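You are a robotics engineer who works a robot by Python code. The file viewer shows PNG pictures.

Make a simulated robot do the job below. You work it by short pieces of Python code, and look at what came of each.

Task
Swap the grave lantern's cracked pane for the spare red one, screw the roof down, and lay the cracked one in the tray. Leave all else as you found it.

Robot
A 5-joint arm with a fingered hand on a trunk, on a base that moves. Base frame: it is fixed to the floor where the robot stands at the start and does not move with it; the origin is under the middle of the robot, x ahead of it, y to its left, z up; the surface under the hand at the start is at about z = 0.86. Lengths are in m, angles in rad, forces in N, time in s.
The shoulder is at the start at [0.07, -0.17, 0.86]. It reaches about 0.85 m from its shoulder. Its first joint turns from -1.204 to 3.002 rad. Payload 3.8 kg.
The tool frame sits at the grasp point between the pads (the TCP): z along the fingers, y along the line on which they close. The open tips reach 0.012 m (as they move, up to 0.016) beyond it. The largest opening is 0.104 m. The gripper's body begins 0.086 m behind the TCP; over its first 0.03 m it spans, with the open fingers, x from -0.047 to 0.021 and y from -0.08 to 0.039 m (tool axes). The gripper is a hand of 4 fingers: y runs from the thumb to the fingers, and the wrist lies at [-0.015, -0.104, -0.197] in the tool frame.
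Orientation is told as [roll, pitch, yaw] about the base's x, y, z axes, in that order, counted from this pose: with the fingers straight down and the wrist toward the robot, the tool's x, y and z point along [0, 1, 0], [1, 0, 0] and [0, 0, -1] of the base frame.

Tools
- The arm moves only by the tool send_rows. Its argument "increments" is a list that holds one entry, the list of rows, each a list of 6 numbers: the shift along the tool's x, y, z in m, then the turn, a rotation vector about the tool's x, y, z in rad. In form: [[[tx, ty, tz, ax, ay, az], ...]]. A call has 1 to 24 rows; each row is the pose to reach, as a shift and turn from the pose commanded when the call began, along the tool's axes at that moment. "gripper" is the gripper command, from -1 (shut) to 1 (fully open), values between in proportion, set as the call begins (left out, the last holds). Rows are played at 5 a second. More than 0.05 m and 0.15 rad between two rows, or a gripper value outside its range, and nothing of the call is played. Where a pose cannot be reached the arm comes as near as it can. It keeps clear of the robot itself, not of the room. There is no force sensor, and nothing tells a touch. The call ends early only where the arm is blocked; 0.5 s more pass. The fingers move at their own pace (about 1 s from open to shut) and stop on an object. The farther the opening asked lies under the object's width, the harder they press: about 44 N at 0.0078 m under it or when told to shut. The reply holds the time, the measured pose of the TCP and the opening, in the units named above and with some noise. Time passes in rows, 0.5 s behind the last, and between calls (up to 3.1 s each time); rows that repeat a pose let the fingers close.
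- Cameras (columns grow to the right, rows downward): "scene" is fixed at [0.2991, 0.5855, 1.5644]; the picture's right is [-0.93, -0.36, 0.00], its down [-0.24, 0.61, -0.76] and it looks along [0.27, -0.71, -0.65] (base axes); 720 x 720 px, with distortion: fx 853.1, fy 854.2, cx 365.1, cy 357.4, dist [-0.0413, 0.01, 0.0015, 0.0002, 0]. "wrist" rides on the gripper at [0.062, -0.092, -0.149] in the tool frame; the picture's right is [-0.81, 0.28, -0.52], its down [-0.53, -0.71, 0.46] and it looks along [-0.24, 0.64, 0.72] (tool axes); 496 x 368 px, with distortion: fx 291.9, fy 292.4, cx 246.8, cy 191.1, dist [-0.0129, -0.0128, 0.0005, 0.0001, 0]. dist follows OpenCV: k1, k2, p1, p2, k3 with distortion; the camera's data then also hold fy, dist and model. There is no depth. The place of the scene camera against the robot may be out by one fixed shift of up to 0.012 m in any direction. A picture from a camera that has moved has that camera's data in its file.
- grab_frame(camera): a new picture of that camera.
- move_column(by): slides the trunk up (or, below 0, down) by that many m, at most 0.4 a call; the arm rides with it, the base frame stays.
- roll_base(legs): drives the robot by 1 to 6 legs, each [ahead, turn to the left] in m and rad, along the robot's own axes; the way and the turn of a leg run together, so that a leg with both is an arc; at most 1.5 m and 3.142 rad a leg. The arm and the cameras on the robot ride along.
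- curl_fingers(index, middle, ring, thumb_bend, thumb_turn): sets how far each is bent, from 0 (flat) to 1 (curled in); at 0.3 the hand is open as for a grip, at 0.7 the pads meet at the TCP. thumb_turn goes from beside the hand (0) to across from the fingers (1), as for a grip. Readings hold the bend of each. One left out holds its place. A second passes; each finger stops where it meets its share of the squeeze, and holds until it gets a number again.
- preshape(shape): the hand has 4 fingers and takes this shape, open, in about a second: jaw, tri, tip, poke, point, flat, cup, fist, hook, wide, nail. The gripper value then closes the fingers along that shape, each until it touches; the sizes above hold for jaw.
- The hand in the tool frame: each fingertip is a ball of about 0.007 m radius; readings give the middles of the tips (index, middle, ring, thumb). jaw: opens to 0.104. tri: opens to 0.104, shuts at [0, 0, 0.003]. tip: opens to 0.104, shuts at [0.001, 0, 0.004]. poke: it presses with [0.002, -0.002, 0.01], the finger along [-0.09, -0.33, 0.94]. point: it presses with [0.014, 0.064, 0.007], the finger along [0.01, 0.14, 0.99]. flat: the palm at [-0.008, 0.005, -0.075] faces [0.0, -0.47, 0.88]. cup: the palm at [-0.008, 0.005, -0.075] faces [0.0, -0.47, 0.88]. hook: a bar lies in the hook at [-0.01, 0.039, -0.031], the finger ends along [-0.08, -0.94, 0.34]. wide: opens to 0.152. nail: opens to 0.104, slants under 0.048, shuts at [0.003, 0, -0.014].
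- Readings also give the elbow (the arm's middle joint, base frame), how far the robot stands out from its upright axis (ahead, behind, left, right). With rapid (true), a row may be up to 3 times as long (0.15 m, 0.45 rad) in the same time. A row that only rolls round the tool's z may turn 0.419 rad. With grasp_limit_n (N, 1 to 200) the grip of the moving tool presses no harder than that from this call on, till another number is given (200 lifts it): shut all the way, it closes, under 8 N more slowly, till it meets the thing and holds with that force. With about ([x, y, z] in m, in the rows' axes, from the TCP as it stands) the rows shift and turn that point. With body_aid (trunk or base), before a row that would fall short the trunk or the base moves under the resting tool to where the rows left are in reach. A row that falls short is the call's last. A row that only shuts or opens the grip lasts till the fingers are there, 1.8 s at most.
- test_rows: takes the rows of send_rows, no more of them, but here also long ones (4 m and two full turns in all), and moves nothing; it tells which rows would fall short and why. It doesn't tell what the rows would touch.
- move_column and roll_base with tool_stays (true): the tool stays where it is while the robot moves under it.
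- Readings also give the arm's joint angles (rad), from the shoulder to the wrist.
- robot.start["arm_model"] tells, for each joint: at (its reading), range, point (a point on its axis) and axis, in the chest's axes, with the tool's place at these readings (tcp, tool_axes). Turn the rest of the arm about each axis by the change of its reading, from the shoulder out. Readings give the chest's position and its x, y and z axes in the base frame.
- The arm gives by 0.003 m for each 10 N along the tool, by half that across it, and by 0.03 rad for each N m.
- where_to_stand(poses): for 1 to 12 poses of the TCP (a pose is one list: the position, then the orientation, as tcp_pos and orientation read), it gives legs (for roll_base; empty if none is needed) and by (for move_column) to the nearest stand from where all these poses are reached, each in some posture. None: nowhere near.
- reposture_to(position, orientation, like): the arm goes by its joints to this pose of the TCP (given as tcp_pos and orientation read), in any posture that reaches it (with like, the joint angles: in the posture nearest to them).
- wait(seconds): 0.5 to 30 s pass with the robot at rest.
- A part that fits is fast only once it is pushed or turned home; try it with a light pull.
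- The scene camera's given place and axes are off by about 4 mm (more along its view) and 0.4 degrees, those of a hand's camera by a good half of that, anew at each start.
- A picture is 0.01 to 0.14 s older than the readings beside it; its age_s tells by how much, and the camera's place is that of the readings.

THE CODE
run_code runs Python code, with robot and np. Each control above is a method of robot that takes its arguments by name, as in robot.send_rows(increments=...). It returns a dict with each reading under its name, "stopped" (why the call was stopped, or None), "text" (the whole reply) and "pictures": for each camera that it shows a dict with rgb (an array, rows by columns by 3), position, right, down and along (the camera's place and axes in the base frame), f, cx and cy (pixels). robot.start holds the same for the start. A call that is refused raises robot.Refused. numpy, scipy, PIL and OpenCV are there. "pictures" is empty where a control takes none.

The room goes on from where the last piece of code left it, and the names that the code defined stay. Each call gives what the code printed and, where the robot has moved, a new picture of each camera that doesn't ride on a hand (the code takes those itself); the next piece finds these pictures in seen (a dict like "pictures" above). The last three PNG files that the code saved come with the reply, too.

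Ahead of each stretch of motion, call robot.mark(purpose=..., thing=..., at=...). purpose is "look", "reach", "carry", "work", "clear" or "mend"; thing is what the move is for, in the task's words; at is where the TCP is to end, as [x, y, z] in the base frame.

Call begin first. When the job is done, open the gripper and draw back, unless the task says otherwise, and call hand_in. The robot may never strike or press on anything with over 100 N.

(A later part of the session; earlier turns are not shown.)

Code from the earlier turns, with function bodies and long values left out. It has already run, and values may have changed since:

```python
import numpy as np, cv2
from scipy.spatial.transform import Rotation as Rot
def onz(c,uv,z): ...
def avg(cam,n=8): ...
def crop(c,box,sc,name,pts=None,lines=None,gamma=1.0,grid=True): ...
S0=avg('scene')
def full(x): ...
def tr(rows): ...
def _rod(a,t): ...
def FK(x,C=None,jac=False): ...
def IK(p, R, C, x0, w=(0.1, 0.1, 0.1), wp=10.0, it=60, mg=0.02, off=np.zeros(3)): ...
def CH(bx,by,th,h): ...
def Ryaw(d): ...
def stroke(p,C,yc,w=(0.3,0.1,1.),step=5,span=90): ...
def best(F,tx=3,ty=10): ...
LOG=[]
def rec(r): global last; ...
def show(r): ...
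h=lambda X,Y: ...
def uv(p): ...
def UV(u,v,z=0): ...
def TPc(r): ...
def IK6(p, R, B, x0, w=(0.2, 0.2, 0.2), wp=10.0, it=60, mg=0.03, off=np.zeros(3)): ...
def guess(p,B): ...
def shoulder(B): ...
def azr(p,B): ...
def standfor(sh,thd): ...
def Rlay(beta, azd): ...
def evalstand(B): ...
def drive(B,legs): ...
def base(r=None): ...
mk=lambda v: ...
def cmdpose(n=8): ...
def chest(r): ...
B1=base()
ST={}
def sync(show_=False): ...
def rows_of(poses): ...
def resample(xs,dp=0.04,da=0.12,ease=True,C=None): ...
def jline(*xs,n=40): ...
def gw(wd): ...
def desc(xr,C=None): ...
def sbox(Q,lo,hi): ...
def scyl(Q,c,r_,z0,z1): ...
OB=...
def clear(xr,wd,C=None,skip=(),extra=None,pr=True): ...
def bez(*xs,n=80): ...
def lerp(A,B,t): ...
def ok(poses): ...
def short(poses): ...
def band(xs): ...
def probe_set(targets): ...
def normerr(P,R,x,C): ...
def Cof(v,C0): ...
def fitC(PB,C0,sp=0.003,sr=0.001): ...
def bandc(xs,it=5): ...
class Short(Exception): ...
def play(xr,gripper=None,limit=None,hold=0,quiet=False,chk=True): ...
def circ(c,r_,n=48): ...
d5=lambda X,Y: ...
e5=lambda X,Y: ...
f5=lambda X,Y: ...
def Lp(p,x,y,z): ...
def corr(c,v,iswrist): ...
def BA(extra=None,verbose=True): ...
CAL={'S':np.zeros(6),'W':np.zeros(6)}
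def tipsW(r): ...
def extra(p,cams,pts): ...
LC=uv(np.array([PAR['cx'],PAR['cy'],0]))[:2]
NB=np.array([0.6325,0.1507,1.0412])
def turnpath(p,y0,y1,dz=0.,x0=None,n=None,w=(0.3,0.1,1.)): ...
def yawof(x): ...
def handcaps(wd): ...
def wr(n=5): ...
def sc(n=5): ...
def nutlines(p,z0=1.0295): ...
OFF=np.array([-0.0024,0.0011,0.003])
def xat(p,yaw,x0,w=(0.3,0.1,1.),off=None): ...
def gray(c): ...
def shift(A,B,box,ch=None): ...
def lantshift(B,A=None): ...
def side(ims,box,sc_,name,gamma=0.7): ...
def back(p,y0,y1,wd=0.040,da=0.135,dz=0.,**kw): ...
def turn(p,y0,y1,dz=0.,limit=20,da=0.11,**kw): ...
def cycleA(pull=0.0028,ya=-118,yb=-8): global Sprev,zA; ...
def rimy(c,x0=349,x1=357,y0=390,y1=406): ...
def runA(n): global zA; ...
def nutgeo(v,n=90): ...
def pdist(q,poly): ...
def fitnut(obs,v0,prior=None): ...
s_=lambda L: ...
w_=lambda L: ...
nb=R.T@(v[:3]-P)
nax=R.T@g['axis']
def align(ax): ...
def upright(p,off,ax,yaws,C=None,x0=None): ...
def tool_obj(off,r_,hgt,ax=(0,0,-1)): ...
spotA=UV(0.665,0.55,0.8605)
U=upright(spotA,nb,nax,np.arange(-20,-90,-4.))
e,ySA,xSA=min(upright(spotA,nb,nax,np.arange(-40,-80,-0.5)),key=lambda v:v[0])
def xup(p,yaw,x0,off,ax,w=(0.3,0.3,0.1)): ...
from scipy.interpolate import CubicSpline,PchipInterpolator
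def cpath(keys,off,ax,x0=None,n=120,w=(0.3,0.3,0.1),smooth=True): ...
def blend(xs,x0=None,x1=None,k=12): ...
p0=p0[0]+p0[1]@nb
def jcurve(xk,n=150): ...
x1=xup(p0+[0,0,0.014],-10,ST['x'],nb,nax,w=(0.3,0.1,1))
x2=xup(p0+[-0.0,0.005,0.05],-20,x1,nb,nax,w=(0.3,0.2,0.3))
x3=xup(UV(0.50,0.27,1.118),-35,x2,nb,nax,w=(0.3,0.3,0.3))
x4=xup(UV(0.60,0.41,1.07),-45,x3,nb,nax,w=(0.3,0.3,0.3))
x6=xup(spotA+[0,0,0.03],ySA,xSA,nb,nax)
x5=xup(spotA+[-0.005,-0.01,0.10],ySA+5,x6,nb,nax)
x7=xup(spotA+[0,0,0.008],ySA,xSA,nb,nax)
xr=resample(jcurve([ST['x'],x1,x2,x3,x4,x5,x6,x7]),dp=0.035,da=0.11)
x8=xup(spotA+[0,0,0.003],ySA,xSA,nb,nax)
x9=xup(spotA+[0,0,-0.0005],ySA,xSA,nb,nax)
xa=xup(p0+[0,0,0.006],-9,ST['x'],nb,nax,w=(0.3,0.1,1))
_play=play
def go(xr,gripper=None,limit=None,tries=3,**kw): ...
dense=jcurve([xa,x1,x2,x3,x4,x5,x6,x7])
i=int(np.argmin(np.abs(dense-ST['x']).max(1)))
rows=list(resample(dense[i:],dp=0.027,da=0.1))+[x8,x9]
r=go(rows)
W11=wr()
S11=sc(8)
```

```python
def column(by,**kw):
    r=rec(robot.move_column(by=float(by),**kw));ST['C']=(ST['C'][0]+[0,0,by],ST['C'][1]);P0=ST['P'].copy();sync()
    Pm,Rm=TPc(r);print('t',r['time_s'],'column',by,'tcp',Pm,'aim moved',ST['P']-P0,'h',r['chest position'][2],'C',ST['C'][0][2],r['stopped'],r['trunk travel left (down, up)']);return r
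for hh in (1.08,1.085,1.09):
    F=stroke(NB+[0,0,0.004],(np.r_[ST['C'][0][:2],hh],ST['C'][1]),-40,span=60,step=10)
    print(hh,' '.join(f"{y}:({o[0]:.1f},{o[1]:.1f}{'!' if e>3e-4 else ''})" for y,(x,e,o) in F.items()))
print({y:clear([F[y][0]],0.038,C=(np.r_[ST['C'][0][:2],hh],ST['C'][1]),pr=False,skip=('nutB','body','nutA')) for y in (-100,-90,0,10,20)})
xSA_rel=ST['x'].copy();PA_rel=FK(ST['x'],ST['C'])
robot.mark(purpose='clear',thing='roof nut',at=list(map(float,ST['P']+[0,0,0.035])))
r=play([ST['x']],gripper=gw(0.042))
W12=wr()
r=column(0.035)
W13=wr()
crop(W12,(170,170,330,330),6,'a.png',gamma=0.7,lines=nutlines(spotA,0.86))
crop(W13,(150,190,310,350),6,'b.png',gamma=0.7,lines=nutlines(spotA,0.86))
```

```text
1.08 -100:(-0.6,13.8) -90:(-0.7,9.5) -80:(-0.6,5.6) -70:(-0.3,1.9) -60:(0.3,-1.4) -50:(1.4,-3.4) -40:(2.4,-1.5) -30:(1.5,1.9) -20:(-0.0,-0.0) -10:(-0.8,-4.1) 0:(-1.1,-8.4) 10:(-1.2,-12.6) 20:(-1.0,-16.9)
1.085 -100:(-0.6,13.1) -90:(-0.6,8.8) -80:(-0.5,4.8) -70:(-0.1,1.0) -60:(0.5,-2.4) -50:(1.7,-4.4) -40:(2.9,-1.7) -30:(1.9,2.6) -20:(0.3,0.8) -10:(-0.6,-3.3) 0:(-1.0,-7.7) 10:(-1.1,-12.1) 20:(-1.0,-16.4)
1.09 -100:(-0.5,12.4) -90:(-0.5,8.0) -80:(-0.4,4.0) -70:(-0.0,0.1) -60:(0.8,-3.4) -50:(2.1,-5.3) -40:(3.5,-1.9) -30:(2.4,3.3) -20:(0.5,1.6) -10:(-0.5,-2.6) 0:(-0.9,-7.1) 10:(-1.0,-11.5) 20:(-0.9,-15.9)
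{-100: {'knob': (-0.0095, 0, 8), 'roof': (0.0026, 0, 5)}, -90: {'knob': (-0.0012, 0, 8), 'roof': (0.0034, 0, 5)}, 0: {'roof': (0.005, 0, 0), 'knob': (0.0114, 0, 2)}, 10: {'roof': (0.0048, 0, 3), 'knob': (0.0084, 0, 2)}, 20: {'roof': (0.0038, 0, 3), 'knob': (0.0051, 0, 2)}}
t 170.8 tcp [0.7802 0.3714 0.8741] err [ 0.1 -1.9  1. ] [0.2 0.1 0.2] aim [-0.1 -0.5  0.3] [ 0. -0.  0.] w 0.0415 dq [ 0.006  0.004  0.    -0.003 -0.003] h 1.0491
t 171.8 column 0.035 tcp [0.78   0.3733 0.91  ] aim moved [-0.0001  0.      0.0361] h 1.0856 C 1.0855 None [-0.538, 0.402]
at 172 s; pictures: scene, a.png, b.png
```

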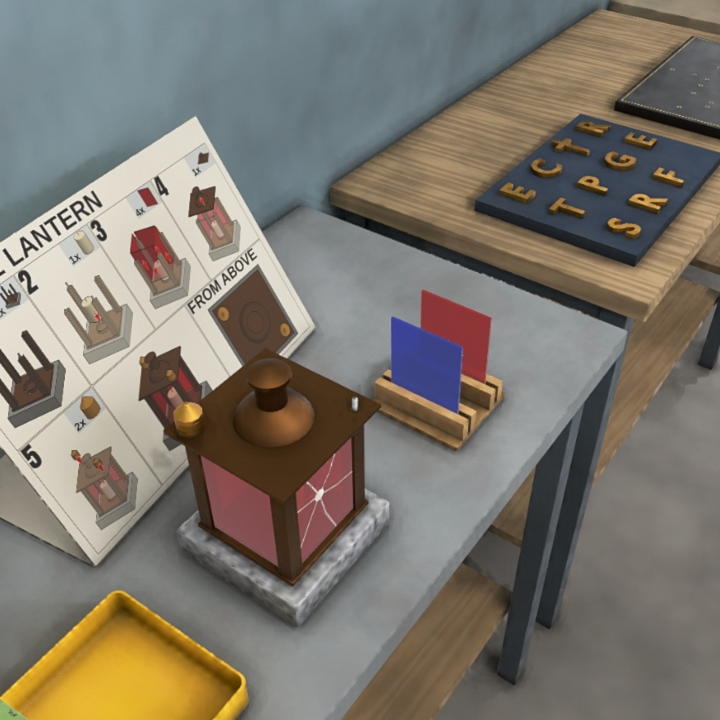

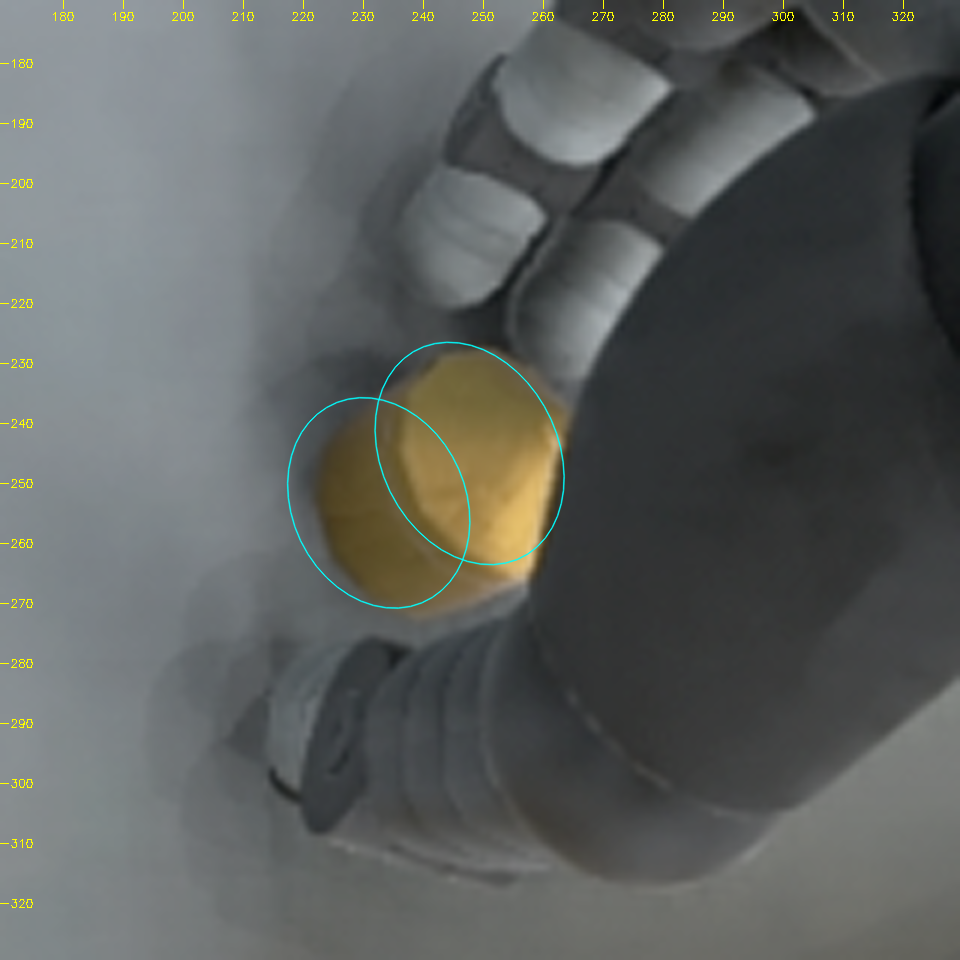

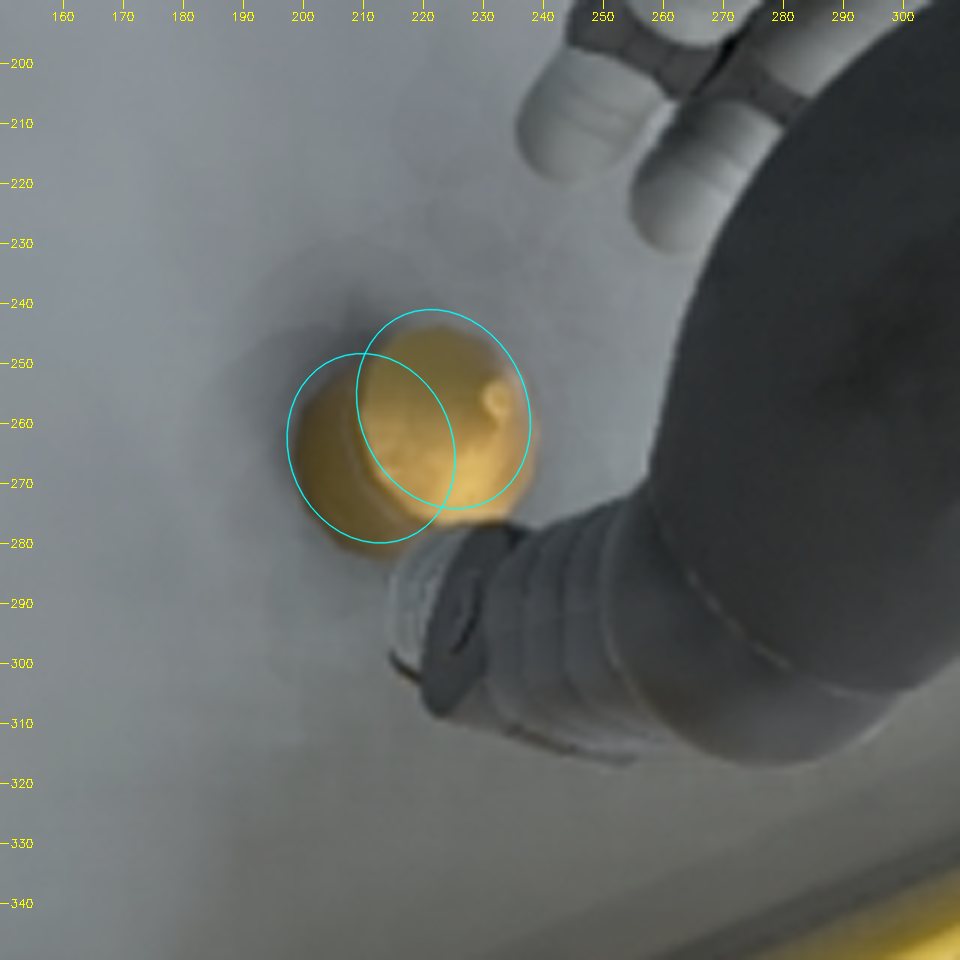

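```python
SP={'A':onz(W13,(232.5,256),0.890)};print(SP,spotA)
OB['nutA']=lambda Q:scyl(Q,uv(SP['A'])[:2],0.012,0.86,0.89)
OB['studA']=lambda Q:scyl(Q,LC-0.0506,0.0025,1.02,1.043)
YB0,YB1=-81,14
xB0=xat(NB+[0,0,-0.0005],YB0,guess(NB,B1));print(xB0)
xb1=xat(NB+[0,0,0.025],YB0+3,xB0,w=(0.3,0.2,0.3));xb2=xat(NB+[0.008,0.012,0.06],YB0+10,xb1,w=(0.3,0.3,0.2))
xb3=xat(UV(0.625,0.40,1.075),-55,xb2,w=(0.3,0.3,0.1));xb4=xat(UV(0.66,0.52,0.97),-48,ST['x'],w=(0.3,0.3,0.1))
rows=resample(jcurve([ST['x'],xb4,xb3,xb2,xb1,xB0]),dp=0.027,da=0.1);desc(rows);clear(rows,0.042)
clear(turnpath(NB,YB0,YB1,x0=xB0),0.038,skip=('nutB',))
```

```text
{'A': array([0.7772, 0.3722, 0.89  ])} [0.7793 0.3707 0.8605]
[ 1.196   1.4213  0.7319 -1.6851  0.7788]
[ 1.07  1.01  0.76 -1.52  0.66] tcp [0.778 0.369 0.922] uv [0.665 0.548] rpy [ -2.  -1. -50.] elb [0.31 0.58 1.02] wr [0.57 0.6  1.12]
[ 1.13  1.03  0.75 -1.54  0.62] tcp [0.775 0.36  0.945] uv [0.663 0.538] rpy [ -1.  -0. -50.] elb [0.31 0.58 1.04] wr [0.57 0.59 1.14]
[ 1.18  1.05  0.75 -1.56  0.57] tcp [0.77  0.349 0.967] uv [0.661 0.526] rpy [ -0.   0. -49.] elb [0.31 0.57 1.05] wr [0.57 0.57 1.17]
[ 1.23  1.08  0.75 -1.57  0.52] tcp [0.764 0.336 0.989] uv [0.659 0.512] rpy [  0.  -0. -49.] elb [0.31 0.56 1.06] wr [0.56 0.56 1.19]
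[ 1.28  1.11  0.75 -1.58  0.47] tcp [0.758 0.322 1.009] uv [0.656 0.498] rpy [  1.  -1. -47.] elb [0.31 0.55 1.07] wr [0.56 0.54 1.21]
[ 1.32  1.13  0.75 -1.59  0.41] tcp [0.75  0.307 1.028] uv [0.652 0.481] rpy [  1.  -1. -46.] elb [0.31 0.55 1.08] wr [0.55 0.52 1.22]
[ 1.37  1.16  0.76 -1.59  0.35] tcp [0.741 0.291 1.046] uv [0.648 0.463] rpy [  2.  -2. -45.] elb [0.3  0.54 1.09] wr [0.54 0.5  1.24]
[ 1.41  1.19  0.76 -1.6   0.3 ] tcp [0.73  0.274 1.061] uv [0.641 0.444] rpy [  2.  -3. -45.] elb [0.3  0.53 1.09] wr [0.53 0.48 1.25]
[ 1.43  1.22  0.77 -1.6   0.26] tcp [0.717 0.255 1.072] uv [0.633 0.422] rpy [  2.  -3. -45.] elb [0.3  0.52 1.1 ] wr [0.52 0.46 1.26]
[ 1.44  1.26  0.78 -1.61  0.25] tcp [0.703 0.235 1.079] uv [0.624 0.4  ] rpy [  2.  -3. -46.] elb [0.29 0.51 1.1 ] wr [0.51 0.44 1.27]
[ 1.43  1.3   0.79 -1.63  0.27] tcp [0.687 0.216 1.084] uv [0.614 0.377] rpy [  2.  -4. -50.] elb [0.29 0.49 1.1 ] wr [0.5  0.43 1.27]
[ 1.4   1.34  0.82 -1.64  0.32] tcp [0.671 0.197 1.091] uv [0.603 0.355] rpy [  3.  -5. -54.] elb [0.28 0.48 1.1 ] wr [0.49 0.41 1.28]
[ 1.37  1.38  0.85 -1.66  0.39] tcp [0.655 0.18  1.099] uv [0.592 0.335] rpy [  4.  -6. -59.] elb [0.28 0.47 1.1 ] wr [0.48 0.4  1.28]
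[ 1.33  1.41  0.88 -1.67  0.47] tcp [0.644 0.167 1.104] uv [0.583 0.319] rpy [  5.  -7. -64.] elb [0.27 0.46 1.1 ] wr [0.48 0.4  1.29]
[ 1.28  1.42  0.86 -1.68  0.57] tcp [0.639 0.161 1.096] uv [0.581 0.312] rpy [  6.  -6. -70.] elb [0.27 0.46 1.1 ] wr [0.48 0.39 1.28]
[ 1.25  1.43  0.82 -1.69  0.66] tcp [0.636 0.155 1.079] uv [0.579 0.306] rpy [  6.  -4. -75.] elb [0.27 0.46 1.1 ] wr [0.49 0.39 1.27]
[ 1.21  1.43  0.76 -1.69  0.75] tcp [0.634 0.151 1.057] uv [0.577 0.302] rpy [  6.  -2. -79.] elb [0.27 0.46 1.1 ] wr [0.5  0.39 1.25]
[ 1.2   1.42  0.73 -1.69  0.78] tcp [0.634 0.152 1.044] uv [0.578 0.303] rpy [  5.  -0. -81.] elb [0.27 0.46 1.09] wr [0.51 0.39 1.24]
clear {'roof': (0.0027, 17, 5), 'knob': (0.0049, 17, 7), 'body': (0.0057, 17, 5), 'nutB': (0.0079, 16, 0), 'nutA': (0.0233, 0, 0), 'tray': (0.0414, 0, 0), 'table': (0.0502, 0, 3)}
clear {'roof': (0.0024, 48, 3), 'knob': (0.0052, 0, 7), 'body': (0.0061, 0, 5)}
at 172 s; pictures: none, as the robot has not moved
```

```python
robot.mark(purpose='reach',thing='second roof nut',at=list(map(float,FK(xB0,ST['C'])[0])))
r=go(rows)
MOUNT=np.array([0.0613,-0.0928,-0.1490])
def wr(n=5,mode='mix'):
    c=avg('wrist',n)
    if mode=='mix':
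        Pm,Rm=TPc(last);c['position']=(c['position']+(Pm+Rm@MOUNT)+(ST['P']+ST['R']@MOUNT))/3
    return corr(c,CAL['W'],True)
W14=wr()
crop(W14,(170,170,330,330),6,'a.png',gamma=0.7,lines=nutlines(NB),pts=[[*NB[:2],1.0596]])
```

```text
t 175.9 tcp [0.6349 0.152  1.0428] err [ 0.5 -0.1 -1.1] [ 0.   0.1 -0. ] aim [-0.4 -0.1 -0.1] [-0. -0. -0.] w 0.0419 dq [ 0.003  0.003 -0.006  0.003 -0.002] h 1.0856
at 176 s; pictures: scene, a.png
```

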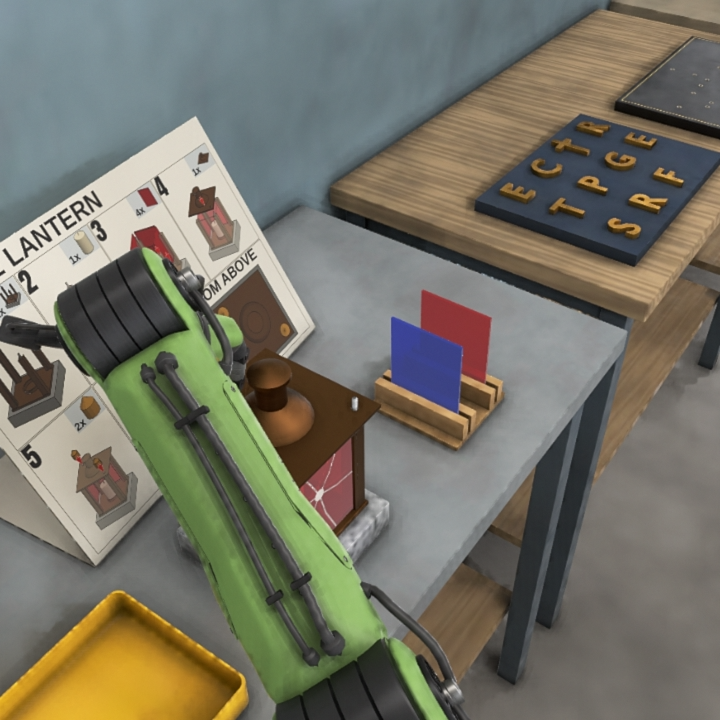

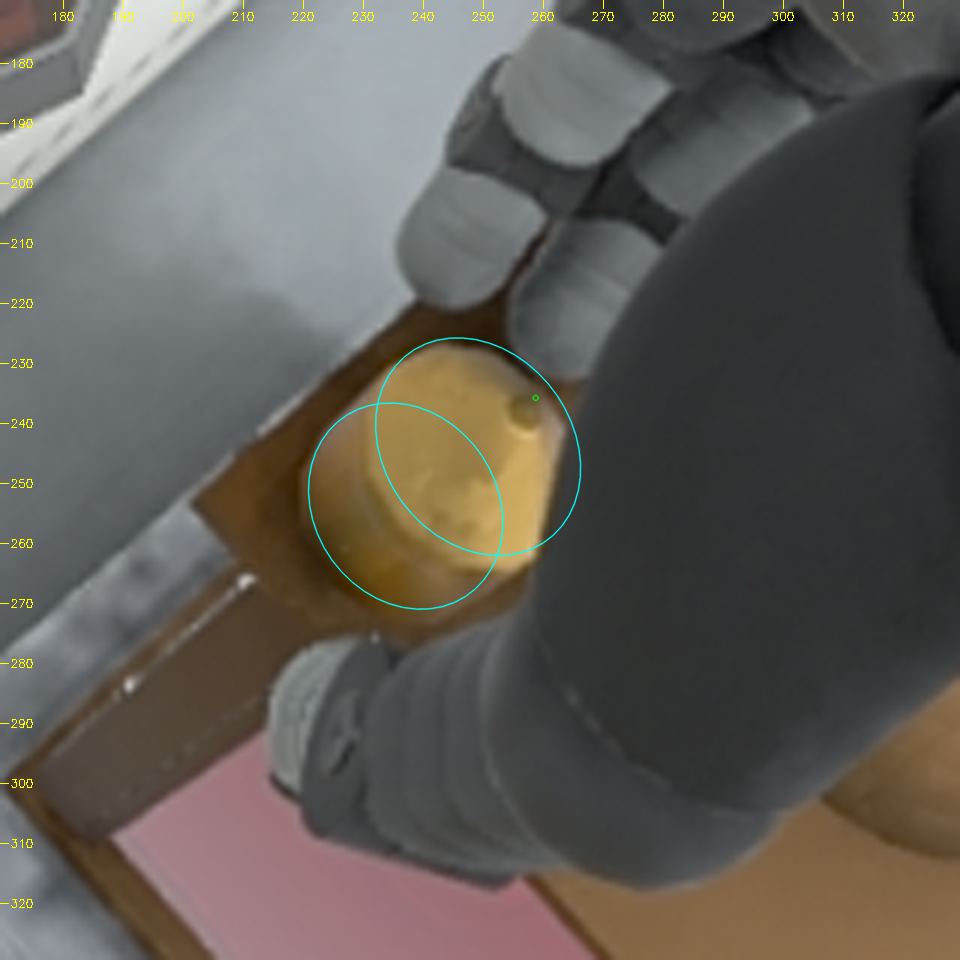

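```python
print(onz(W14,(256.8,238),1.0596))
NB=np.array([0.6325,0.1516,1.0412])
def centre(r):
    t=np.array(r['fingertips'])[[0,1,3],:2];A=2*(t[1:]-t[0]);b_=(t[1:]**2).sum(1)-(t[0]**2).sum();c=np.linalg.solve(A,b_)
    P,R=TPc(r);return c.round(4),round(float(np.linalg.norm(t[0]-c)),4),(P+R@np.r_[c,0.003]).round(4)
robot.mark(purpose='work',thing='second roof nut',at=list(map(float,ST['P'])))
r=turn(NB+[0,0,-0.0008],YB0,YB1,dz=0.001,da=0.11);print(r['fingertips'],centre(r))
SB=[sc(8)];print(lantshift(SB[0]))
rimB=lambda c:rimy(c,184,192,408,428)
print(rimB(S0),rimB(SB[0]))
side([S0,SB[0]],(165,392,215,447),12,'a.png')
print([centre(r_)[2] for r_ in LOG[7:38] if r_['gripper_width']<0.02])
```

```text
[0.633  0.1528 1.0596]
t 181.2 tcp [0.6315 0.1544 1.0437] err [ 0.8  0.2 -0.1] [-0.   0.  -0.2] aim [ 0.1 -0.2 -0.1] [-0. -0.  0.] w 0.0142 dq [ 0.004  0.002 -0.002  0.001 -0.005] h 1.0873
[[0.0074, 0.0143, 0.0039], [-0.0116, 0.0148, 0.005], [-0.0278, 0.0095, 0.0003], [0.0014, -0.0147, 0.002]] (array([-0.0025,  0.0012]), 0.0164, array([0.6335, 0.1518, 1.0413]))
{'left': (array([-0.01, -0.29]), 0.978), 'front': (array([-12.03,  -7.54]), 0.667), 'crack': (array([ 5.92, -5.71]), 0.34), 'nutB': (array([ 0.95, -0.65]), 0.642)}
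421.9 425.65
[array([0.5098, 0.0779, 1.04  ]), array([0.5098, 0.0776, 1.0412]), array([0.5101, 0.0763, 1.0418]), array([0.5087, 0.077 , 1.043 ]), array([0.5063, 0.0757, 1.0418]), array([0.5083, 0.0768, 1.0435]), array([0.5094, 0.0789, 1.0436]), array([0.5095, 0.0792, 1.0434]), array([0.509 , 0.0782, 1.0436]), array([0.5085, 0.0762, 1.0432]), array([0.5076, 0.0727, 1.044 ]), array([0.5109, 0.0774, 1.045 ]), array([0.51  , 0.0786, 1.0459]), array([0.5084, 0.0757, 1.0441]), array([0.5095, 0.0769, 1.0447]), array([0.5084, 0.0773, 1.0466]), array([0.5561, 0.1439, 1.1271])]
at 181 s; pictures: scene, a.png
```

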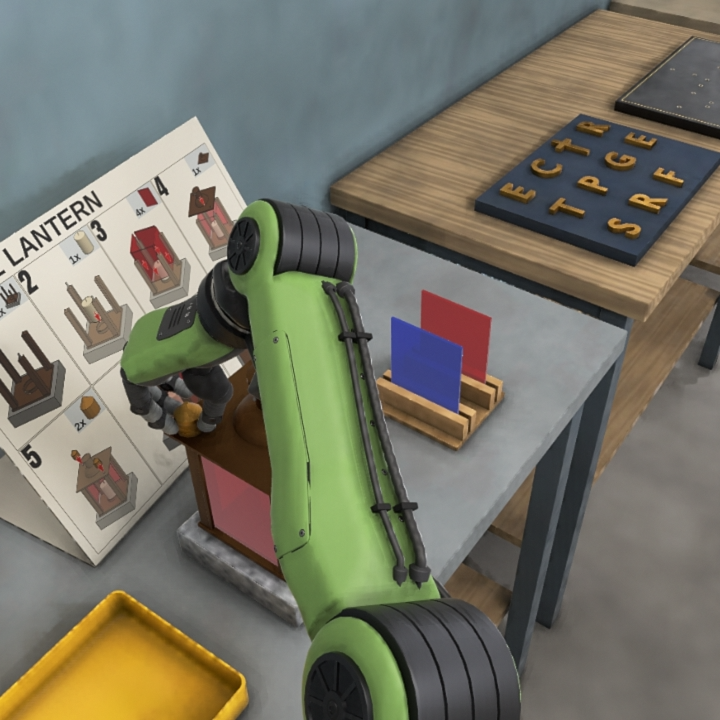

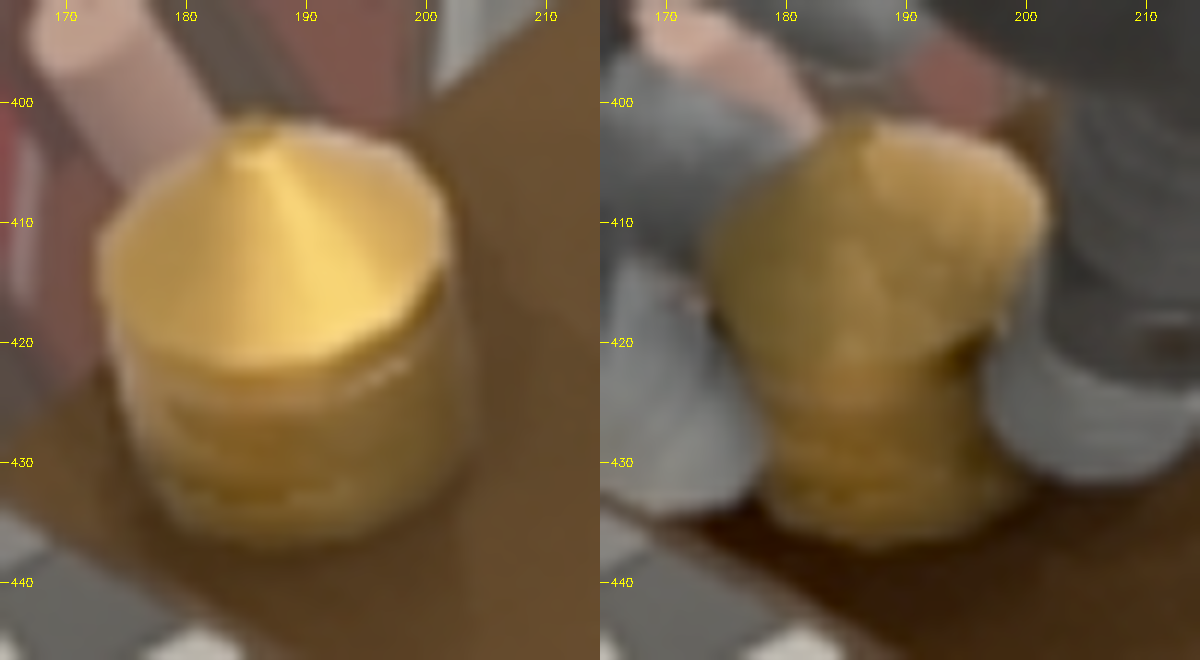

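```python
NB=np.array([0.6329,0.1518,1.0412])
baseB=lambda c:rimy(c,184,191,427,441)
print(baseB(S0),baseB(SB[0]))
def runB(n,pull=0.0026):
    for k in range(n):
        b0=baseB(SB[-1]);zB=0.00021*len(SB)
        p0=NB+[0,0,zB-0.0010];Pn=FK(ST['x'],ST['C']);pc=Pn[0]+Pn[1]@OFF
        back(np.r_[NB[:2],pc[2]],yawof(ST['x']),YB0,dz=p0[2]-pc[2],wd=0.038,da=0.14,quiet=True)
        r=turn(p0,YB0,YB1,dz=pull,da=0.13)
        SB.append(sc(6));b1=baseB(SB[-1]);s=shift(SB[-2],SB[-1],(178,400,198,438))
        print('stroke',len(SB),'base',b1,s,centre(r),lantshift(SB[-1])['left'])
        if s is None or np.abs(s[0]).max()>1.0 or b0-b1>0.8 or b0-b1<-0.3: print('CHANGE');break
    side(SB[-3:],(168,390,208,447),12,'a.png')
runB(5)
```

```text
436.0 436.46
t 189.9 tcp [0.633  0.1557 1.0439] err [ 1.9  1.3 -1.5] [-0.3  0.1 -0.1] aim [-0.  -0.3 -0.1] [-0. -0. -0.] w 0.014 dq [ 0.007  0.002  0.001 -0.002 -0.001] h 1.0836
stroke 2 base 436.28 (array([-0.07, -0.27]), 0.973) (array([-0.0035,  0.0006]), 0.0165, array([0.6346, 0.1519, 1.0418])) (array([ 0.01, -0.26]), 0.976)
t 198.9 tcp [0.6298 0.1553 1.0454] err [-1.3  0.9 -0.2] [0.1 0.2 0.1] aim [-0.6  0.7 -0.2] [ 0.  0. -0.] w 0.0147 dq [-0.001  0.002  0.001 -0.001  0.002] h 1.0848
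stroke 3 base 436.04 (array([-0.26, -0.29]), 0.966) (array([-0.0031,  0.0014]), 0.0164, array([0.6321, 0.1521, 1.0432])) (array([-0.01, -0.3 ]), 0.977)
t 206.1 tcp [0.6318 0.1541 1.0446] err [ 0.7 -0.3 -1.2] [-0.3  0.2 -0.3] aim [0.1 0.  0.3] [ 0.  0. -0.] w 0.0124 dq [ 0.01   0.003 -0.003 -0.001 -0.006] h 1.0848
stroke 4 base 435.95 (array([-0.11, -0.05]), 0.976) (array([-0.0028,  0.0003]), 0.0163, array([0.633 , 0.1509, 1.0423])) (array([-0.02, -0.32]), 0.977)
t 214.8 tcp [0.6324 0.1547 1.0458] err [ 1.3  0.3 -0.2] [-0.2  0.3  0.1] aim [ 0.1 -0.1  0.1] [-0. -0.  0.] w 0.0122 dq [ 0.003  0.003 -0.001 -0.001 -0.001] h 1.0849
stroke 5 base 435.8 (array([ 0.15, -0.11]), 0.993) (array([-0.0028,  0.001 ]), 0.0168, array([0.6342, 0.1516, 1.0435])) (array([-0.02, -0.3 ]), 0.976)
t 223.8 tcp [0.6331 0.155  1.0443] err [ 2.   0.6 -1.9] [-0.3  0.1 -0.1] aim [ 0.4 -0.5  0.2] [0. 0. 0.] w 0.0123 dq [ 0.006  0.001 -0.003  0.004 -0.003] h 1.0847
stroke 6 base 435.64 (array([0.14, 0.03]), 0.985) (array([-0.0015, -0.0002]), 0.0158, array([0.6335, 0.1529, 1.0417])) (array([ 0.01, -0.28]), 0.976)
at 224 s; pictures: scene, a.png
```

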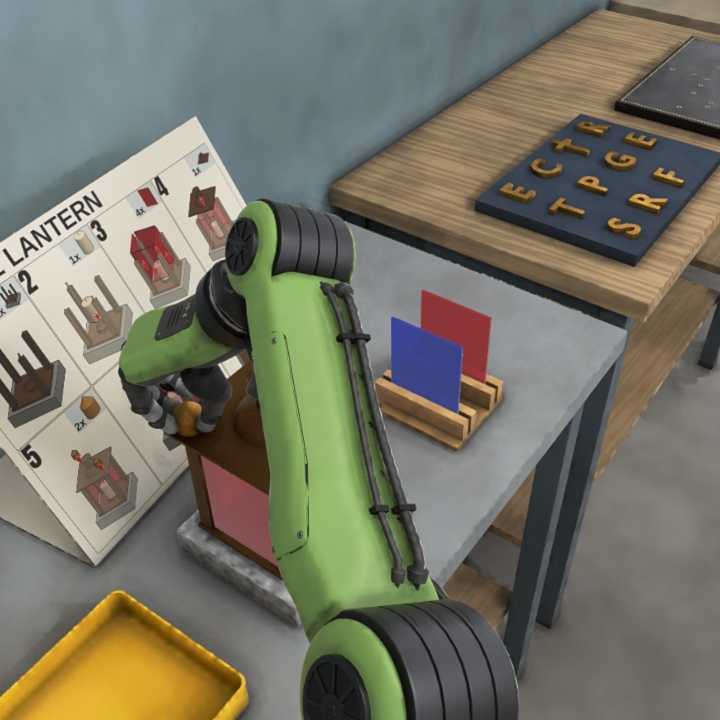

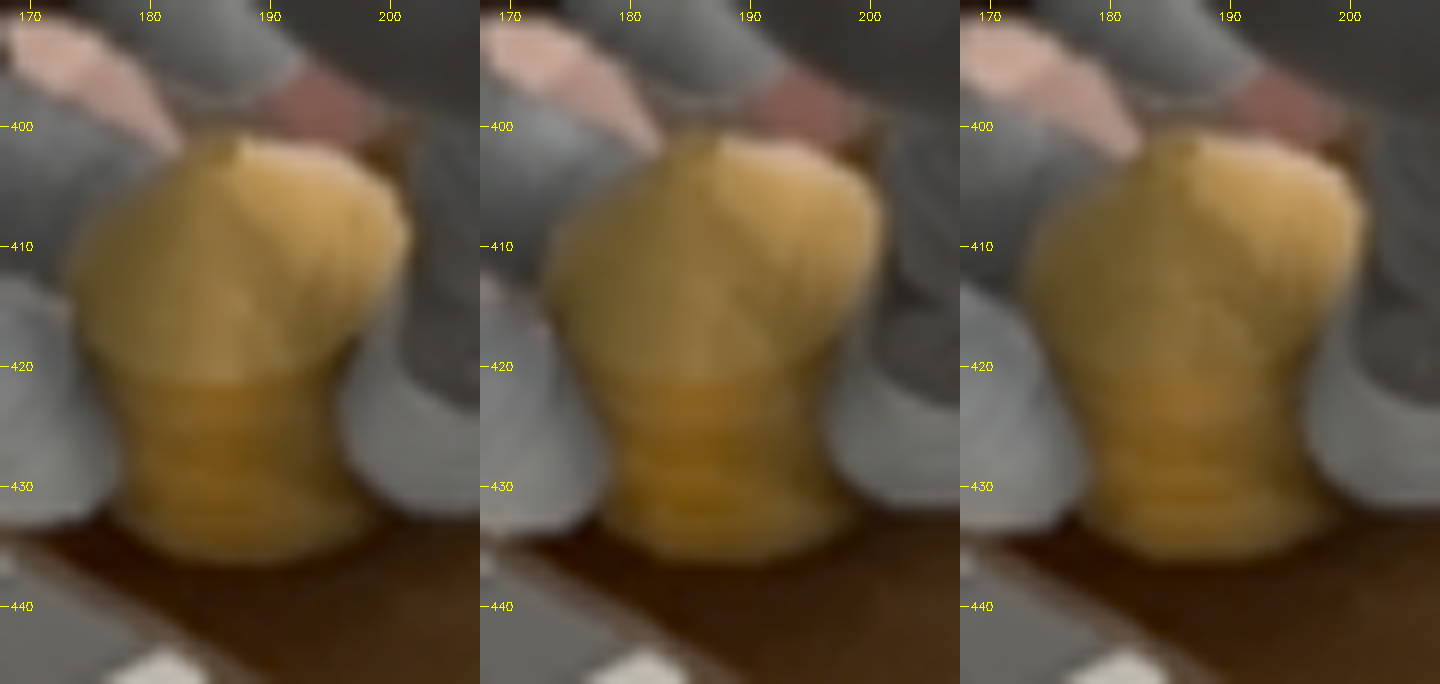

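```python
runB(7)
```

```text
t 232.8 tcp [0.6324 0.1552 1.0454] err [ 1.3  0.8 -1. ] [-0.2  0.  -0.3] aim [-0.4 -0.1  0. ] [-0. -0. -0.] w 0.0138 dq [ 0.006  0.003 -0.002 -0.    -0.006] h 1.0846
stroke 7 base 435.56 (array([-0.75, -0.29]), 0.985) (array([-0.004 ,  0.0011]), 0.0166, array([0.6346, 0.151 , 1.0434])) (array([ 0.01, -0.32]), 0.977)
t 241.7 tcp [0.6317 0.1548 1.0447] err [ 0.6  0.4 -1.9] [-0.1  0.3 -0.2] aim [0.1 0.1 0.5] [0. 0. 0.] w 0.0128 dq [ 0.006  0.001 -0.001 -0.003 -0.005] h 1.0845
stroke 8 base 435.39 (array([0.33, 0.22]), 0.982) (array([-0.0036, -0.0004]), 0.0163, array([0.6324, 0.1507, 1.0425])) (array([-0.02, -0.31]), 0.976)
t 249.8 tcp [0.632  0.1547 1.0453] err [ 0.9  0.3 -1.5] [0.2 0.2 0. ] aim [ 0.1 -0.5  0.4] [ 0.  0. -0.] w 0.0149 dq [-0.003  0.001  0.002 -0.002  0.004] h 1.0852
stroke 9 base 435.29 (array([-0.29, -0.17]), 0.985) (array([-0.0026,  0.0005]), 0.0165, array([0.6333, 0.1518, 1.0429])) (array([-0.02, -0.32]), 0.978)
t 258.5 tcp [0.6307 0.1547 1.0446] err [-0.4  0.2 -2.5] [-0.2  0.1 -0.1] aim [-0.1  0.1  0. ] [-0.  0. -0.] w 0.0141 dq [ 0.005  0.004 -0.004  0.001 -0.006] h 1.0857
stroke 10 base 435.06 (array([0.2 , 0.22]), 0.979) (array([-0.0031,  0.0012]), 0.0163, array([0.6329, 0.1514, 1.0424])) (array([-0.01, -0.32]), 0.976)
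t 267.3 tcp [0.6319 0.1565 1.0462] err [ 0.8  2.  -1.1] [ 0.   0.3 -0.1] aim [ 0.6  0.1 -0.1] [-0. -0. -0.] w 0.0108 dq [ 0.005 -0.     0.    -0.006 -0.001] h 1.0851
stroke 11 base 435.09 (array([0.65, 0.2 ]), 0.962) (array([-0.0038, -0.0001]), 0.0167, array([0.6329, 0.1523, 1.0441])) (array([-0.01, -0.33]), 0.976)
t 276.3 tcp [0.6312 0.1559 1.0462] err [ 0.1  1.4 -1.3] [-0.   0.1  0.1] aim [-0.3 -0.2 -0.2] [-0.  0. -0.] w 0.015 dq [ 0.002 -0.     0.007 -0.007 -0.001] h 1.0829
stroke 12 base 434.77 (array([-0.63, -0.32]), 0.959) (array([-0.0042,  0.0006]), 0.0167, array([0.6329, 0.1514, 1.0442])) (array([ 0.02, -0.32]), 0.976)
t 284.2 tcp [0.6317 0.1552 1.0465] err [ 0.6  0.7 -1.2] [-0.2  0.3 -0.1] aim [-0.1  0.5 -0.1] [ 0. -0.  0.] w 0.0152 dq [ 0.005  0.002  0.001 -0.003 -0.003] h 1.0859
stroke 13 base 434.75 (array([-0.4 , -0.22]), 0.983) (array([-0.003 ,  0.0007]), 0.0163, array([0.6333, 0.1519, 1.0442])) (array([ 0.  , -0.33]), 0.977)
at 284 s; pictures: scene, a.png
```

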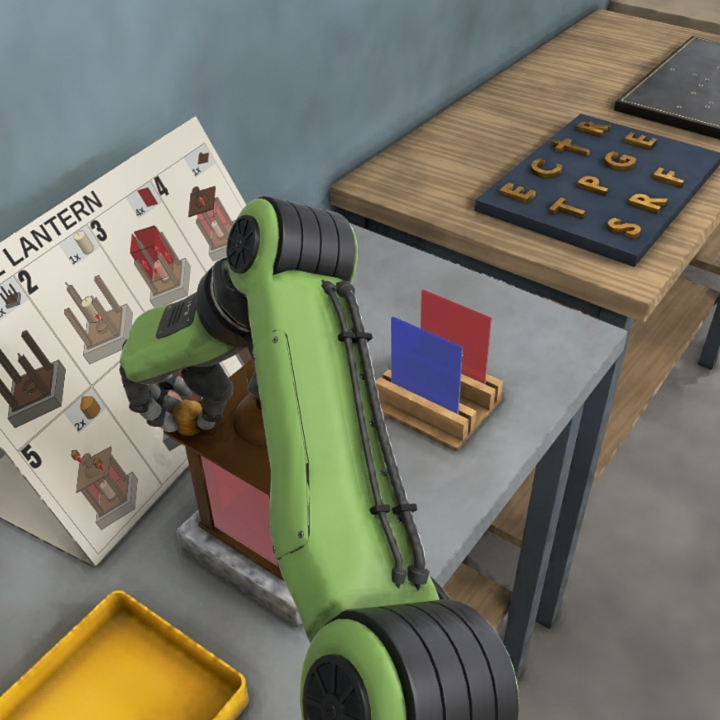

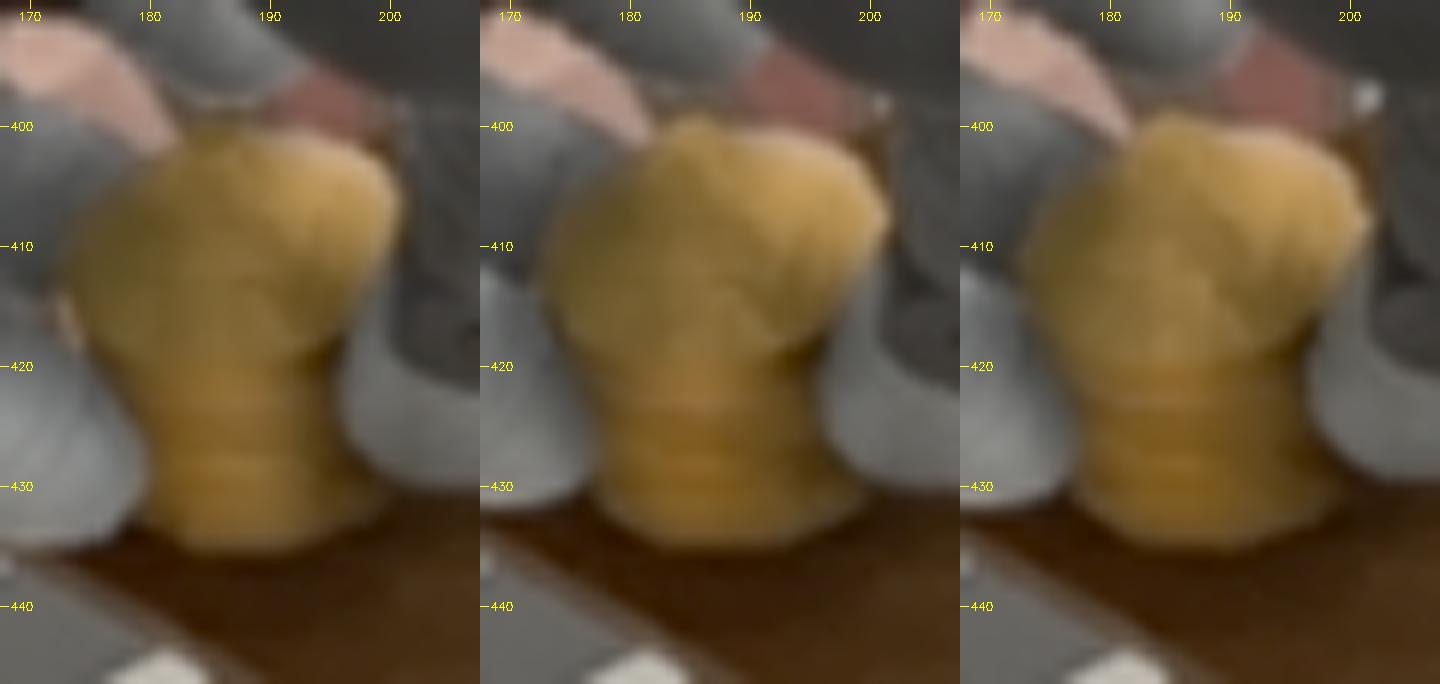

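```python
runB(7)
```

```text
t 293.1 tcp [0.6313 0.155  1.0449] err [ 0.2  0.5 -3. ] [ 0.1  0.4 -0.3] aim [0.2 0.1 0.1] [-0.  0. -0.] w 0.0125 dq [ 0.005  0.006 -0.014  0.006 -0.008] h 1.0884
stroke 14 base 434.6 (array([-0.17,  0.01]), 0.979) (array([-0.0031,  0.0002]), 0.0161, array([0.6325, 0.1515, 1.0427])) (array([-0.  , -0.35]), 0.976)
t 301.6 tcp [0.6306 0.1557 1.0456] err [-0.5  1.2 -2.5] [-0.   0.3  0.1] aim [ 0.4  0.1 -0.1] [-0.  0. -0.] w 0.0164 dq [ 0.005  0.002 -0.002  0.001  0.001] h 1.085
stroke 15 base 434.43 (array([0.55, 0.18]), 0.984) (array([-0.0023,  0.0008]), 0.0161, array([0.6321, 0.1531, 1.0432])) (array([ 0.01, -0.37]), 0.976)
t 310.1 tcp [0.6306 0.154  1.0475] err [-0.5 -0.5 -0.8] [-0.1  0.3  0. ] aim [-0.1  0.1  0.6] [ 0. -0. -0.] w 0.0134 dq [ 0.003  0.003  0.004 -0.005  0.002] h 1.0843
stroke 16 base 434.27 (array([-0.4 ,  0.09]), 0.995) (array([-0.0049,  0.0004]), 0.0167, array([0.6324, 0.1488, 1.0457])) (array([ 0.03, -0.39]), 0.976)
t 318.6 tcp [0.6306 0.1553 1.0487] err [-0.5  0.8  0.2] [ 0.1 -0.2 -0.4] aim [ 0.3 -0.3  0.5] [ 0. -0. -0.] w 0.0142 dq [-0.001 -0.     0.009 -0.009 -0.005] h 1.0843
stroke 17 base 432.81 (array([-1.09, -0.63]), 0.869) (array([-0.0022,  0.0011]), 0.0166, array([0.6324, 0.1529, 1.0463])) (array([-0.02, -0.4 ]), 0.976)
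CHANGE
at 319 s; pictures: scene, a.png
```

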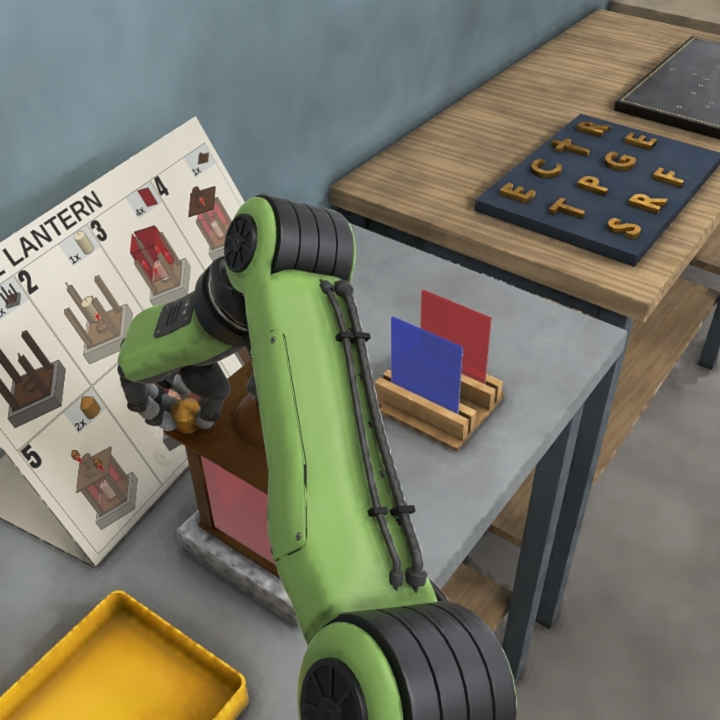

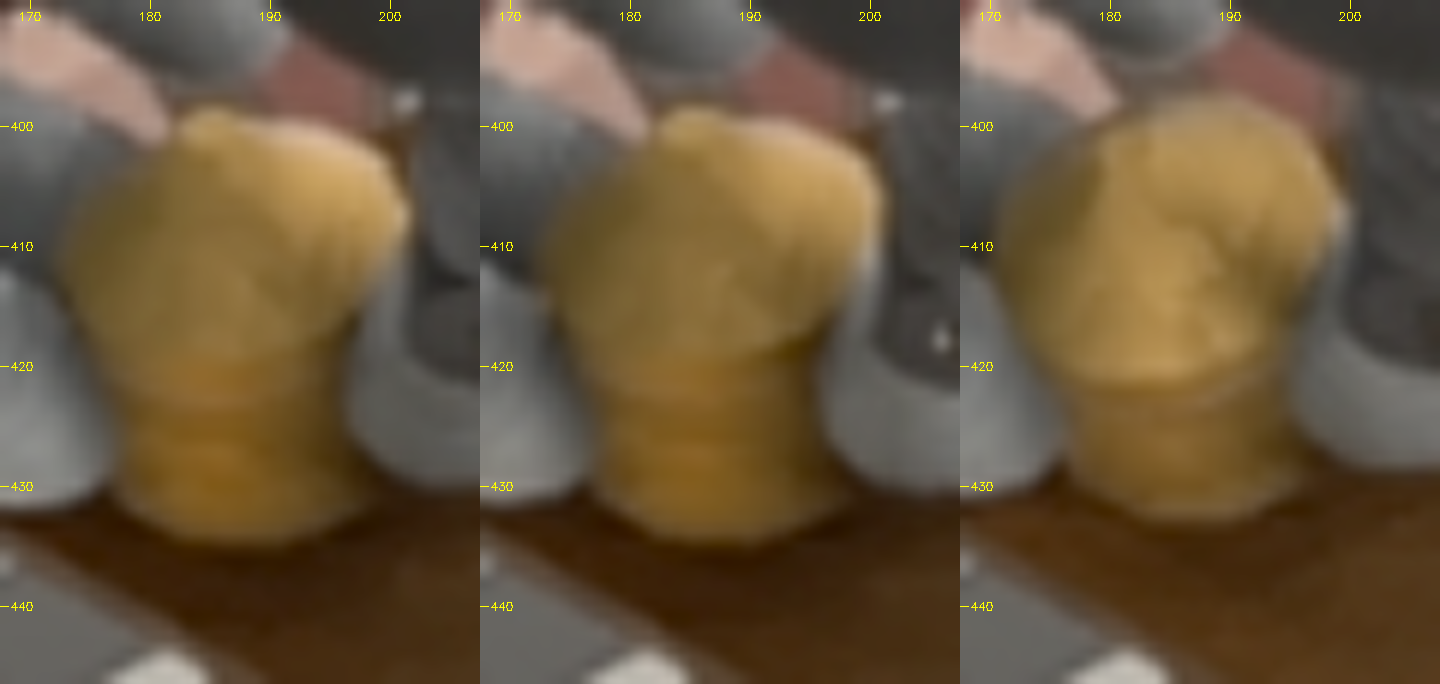

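```python
W15=wr(8);S15=sc(10);print(last['fingertips'],last['tcp_pos'])
crop(W15,(210,210,280,285),14,'a.png',gamma=0.6)
crop(S15,(158,385,218,445),16,'b.png',gamma=0.6)
```

```text
[[0.0071, 0.0149, 0.0041], [-0.0113, 0.015, 0.0049], [-0.028, 0.01, 0.0005], [0.0023, -0.0149, 0.0033]] [0.6306, 0.1553, 1.0487]
at 319 s; pictures: a.png, b.png
```

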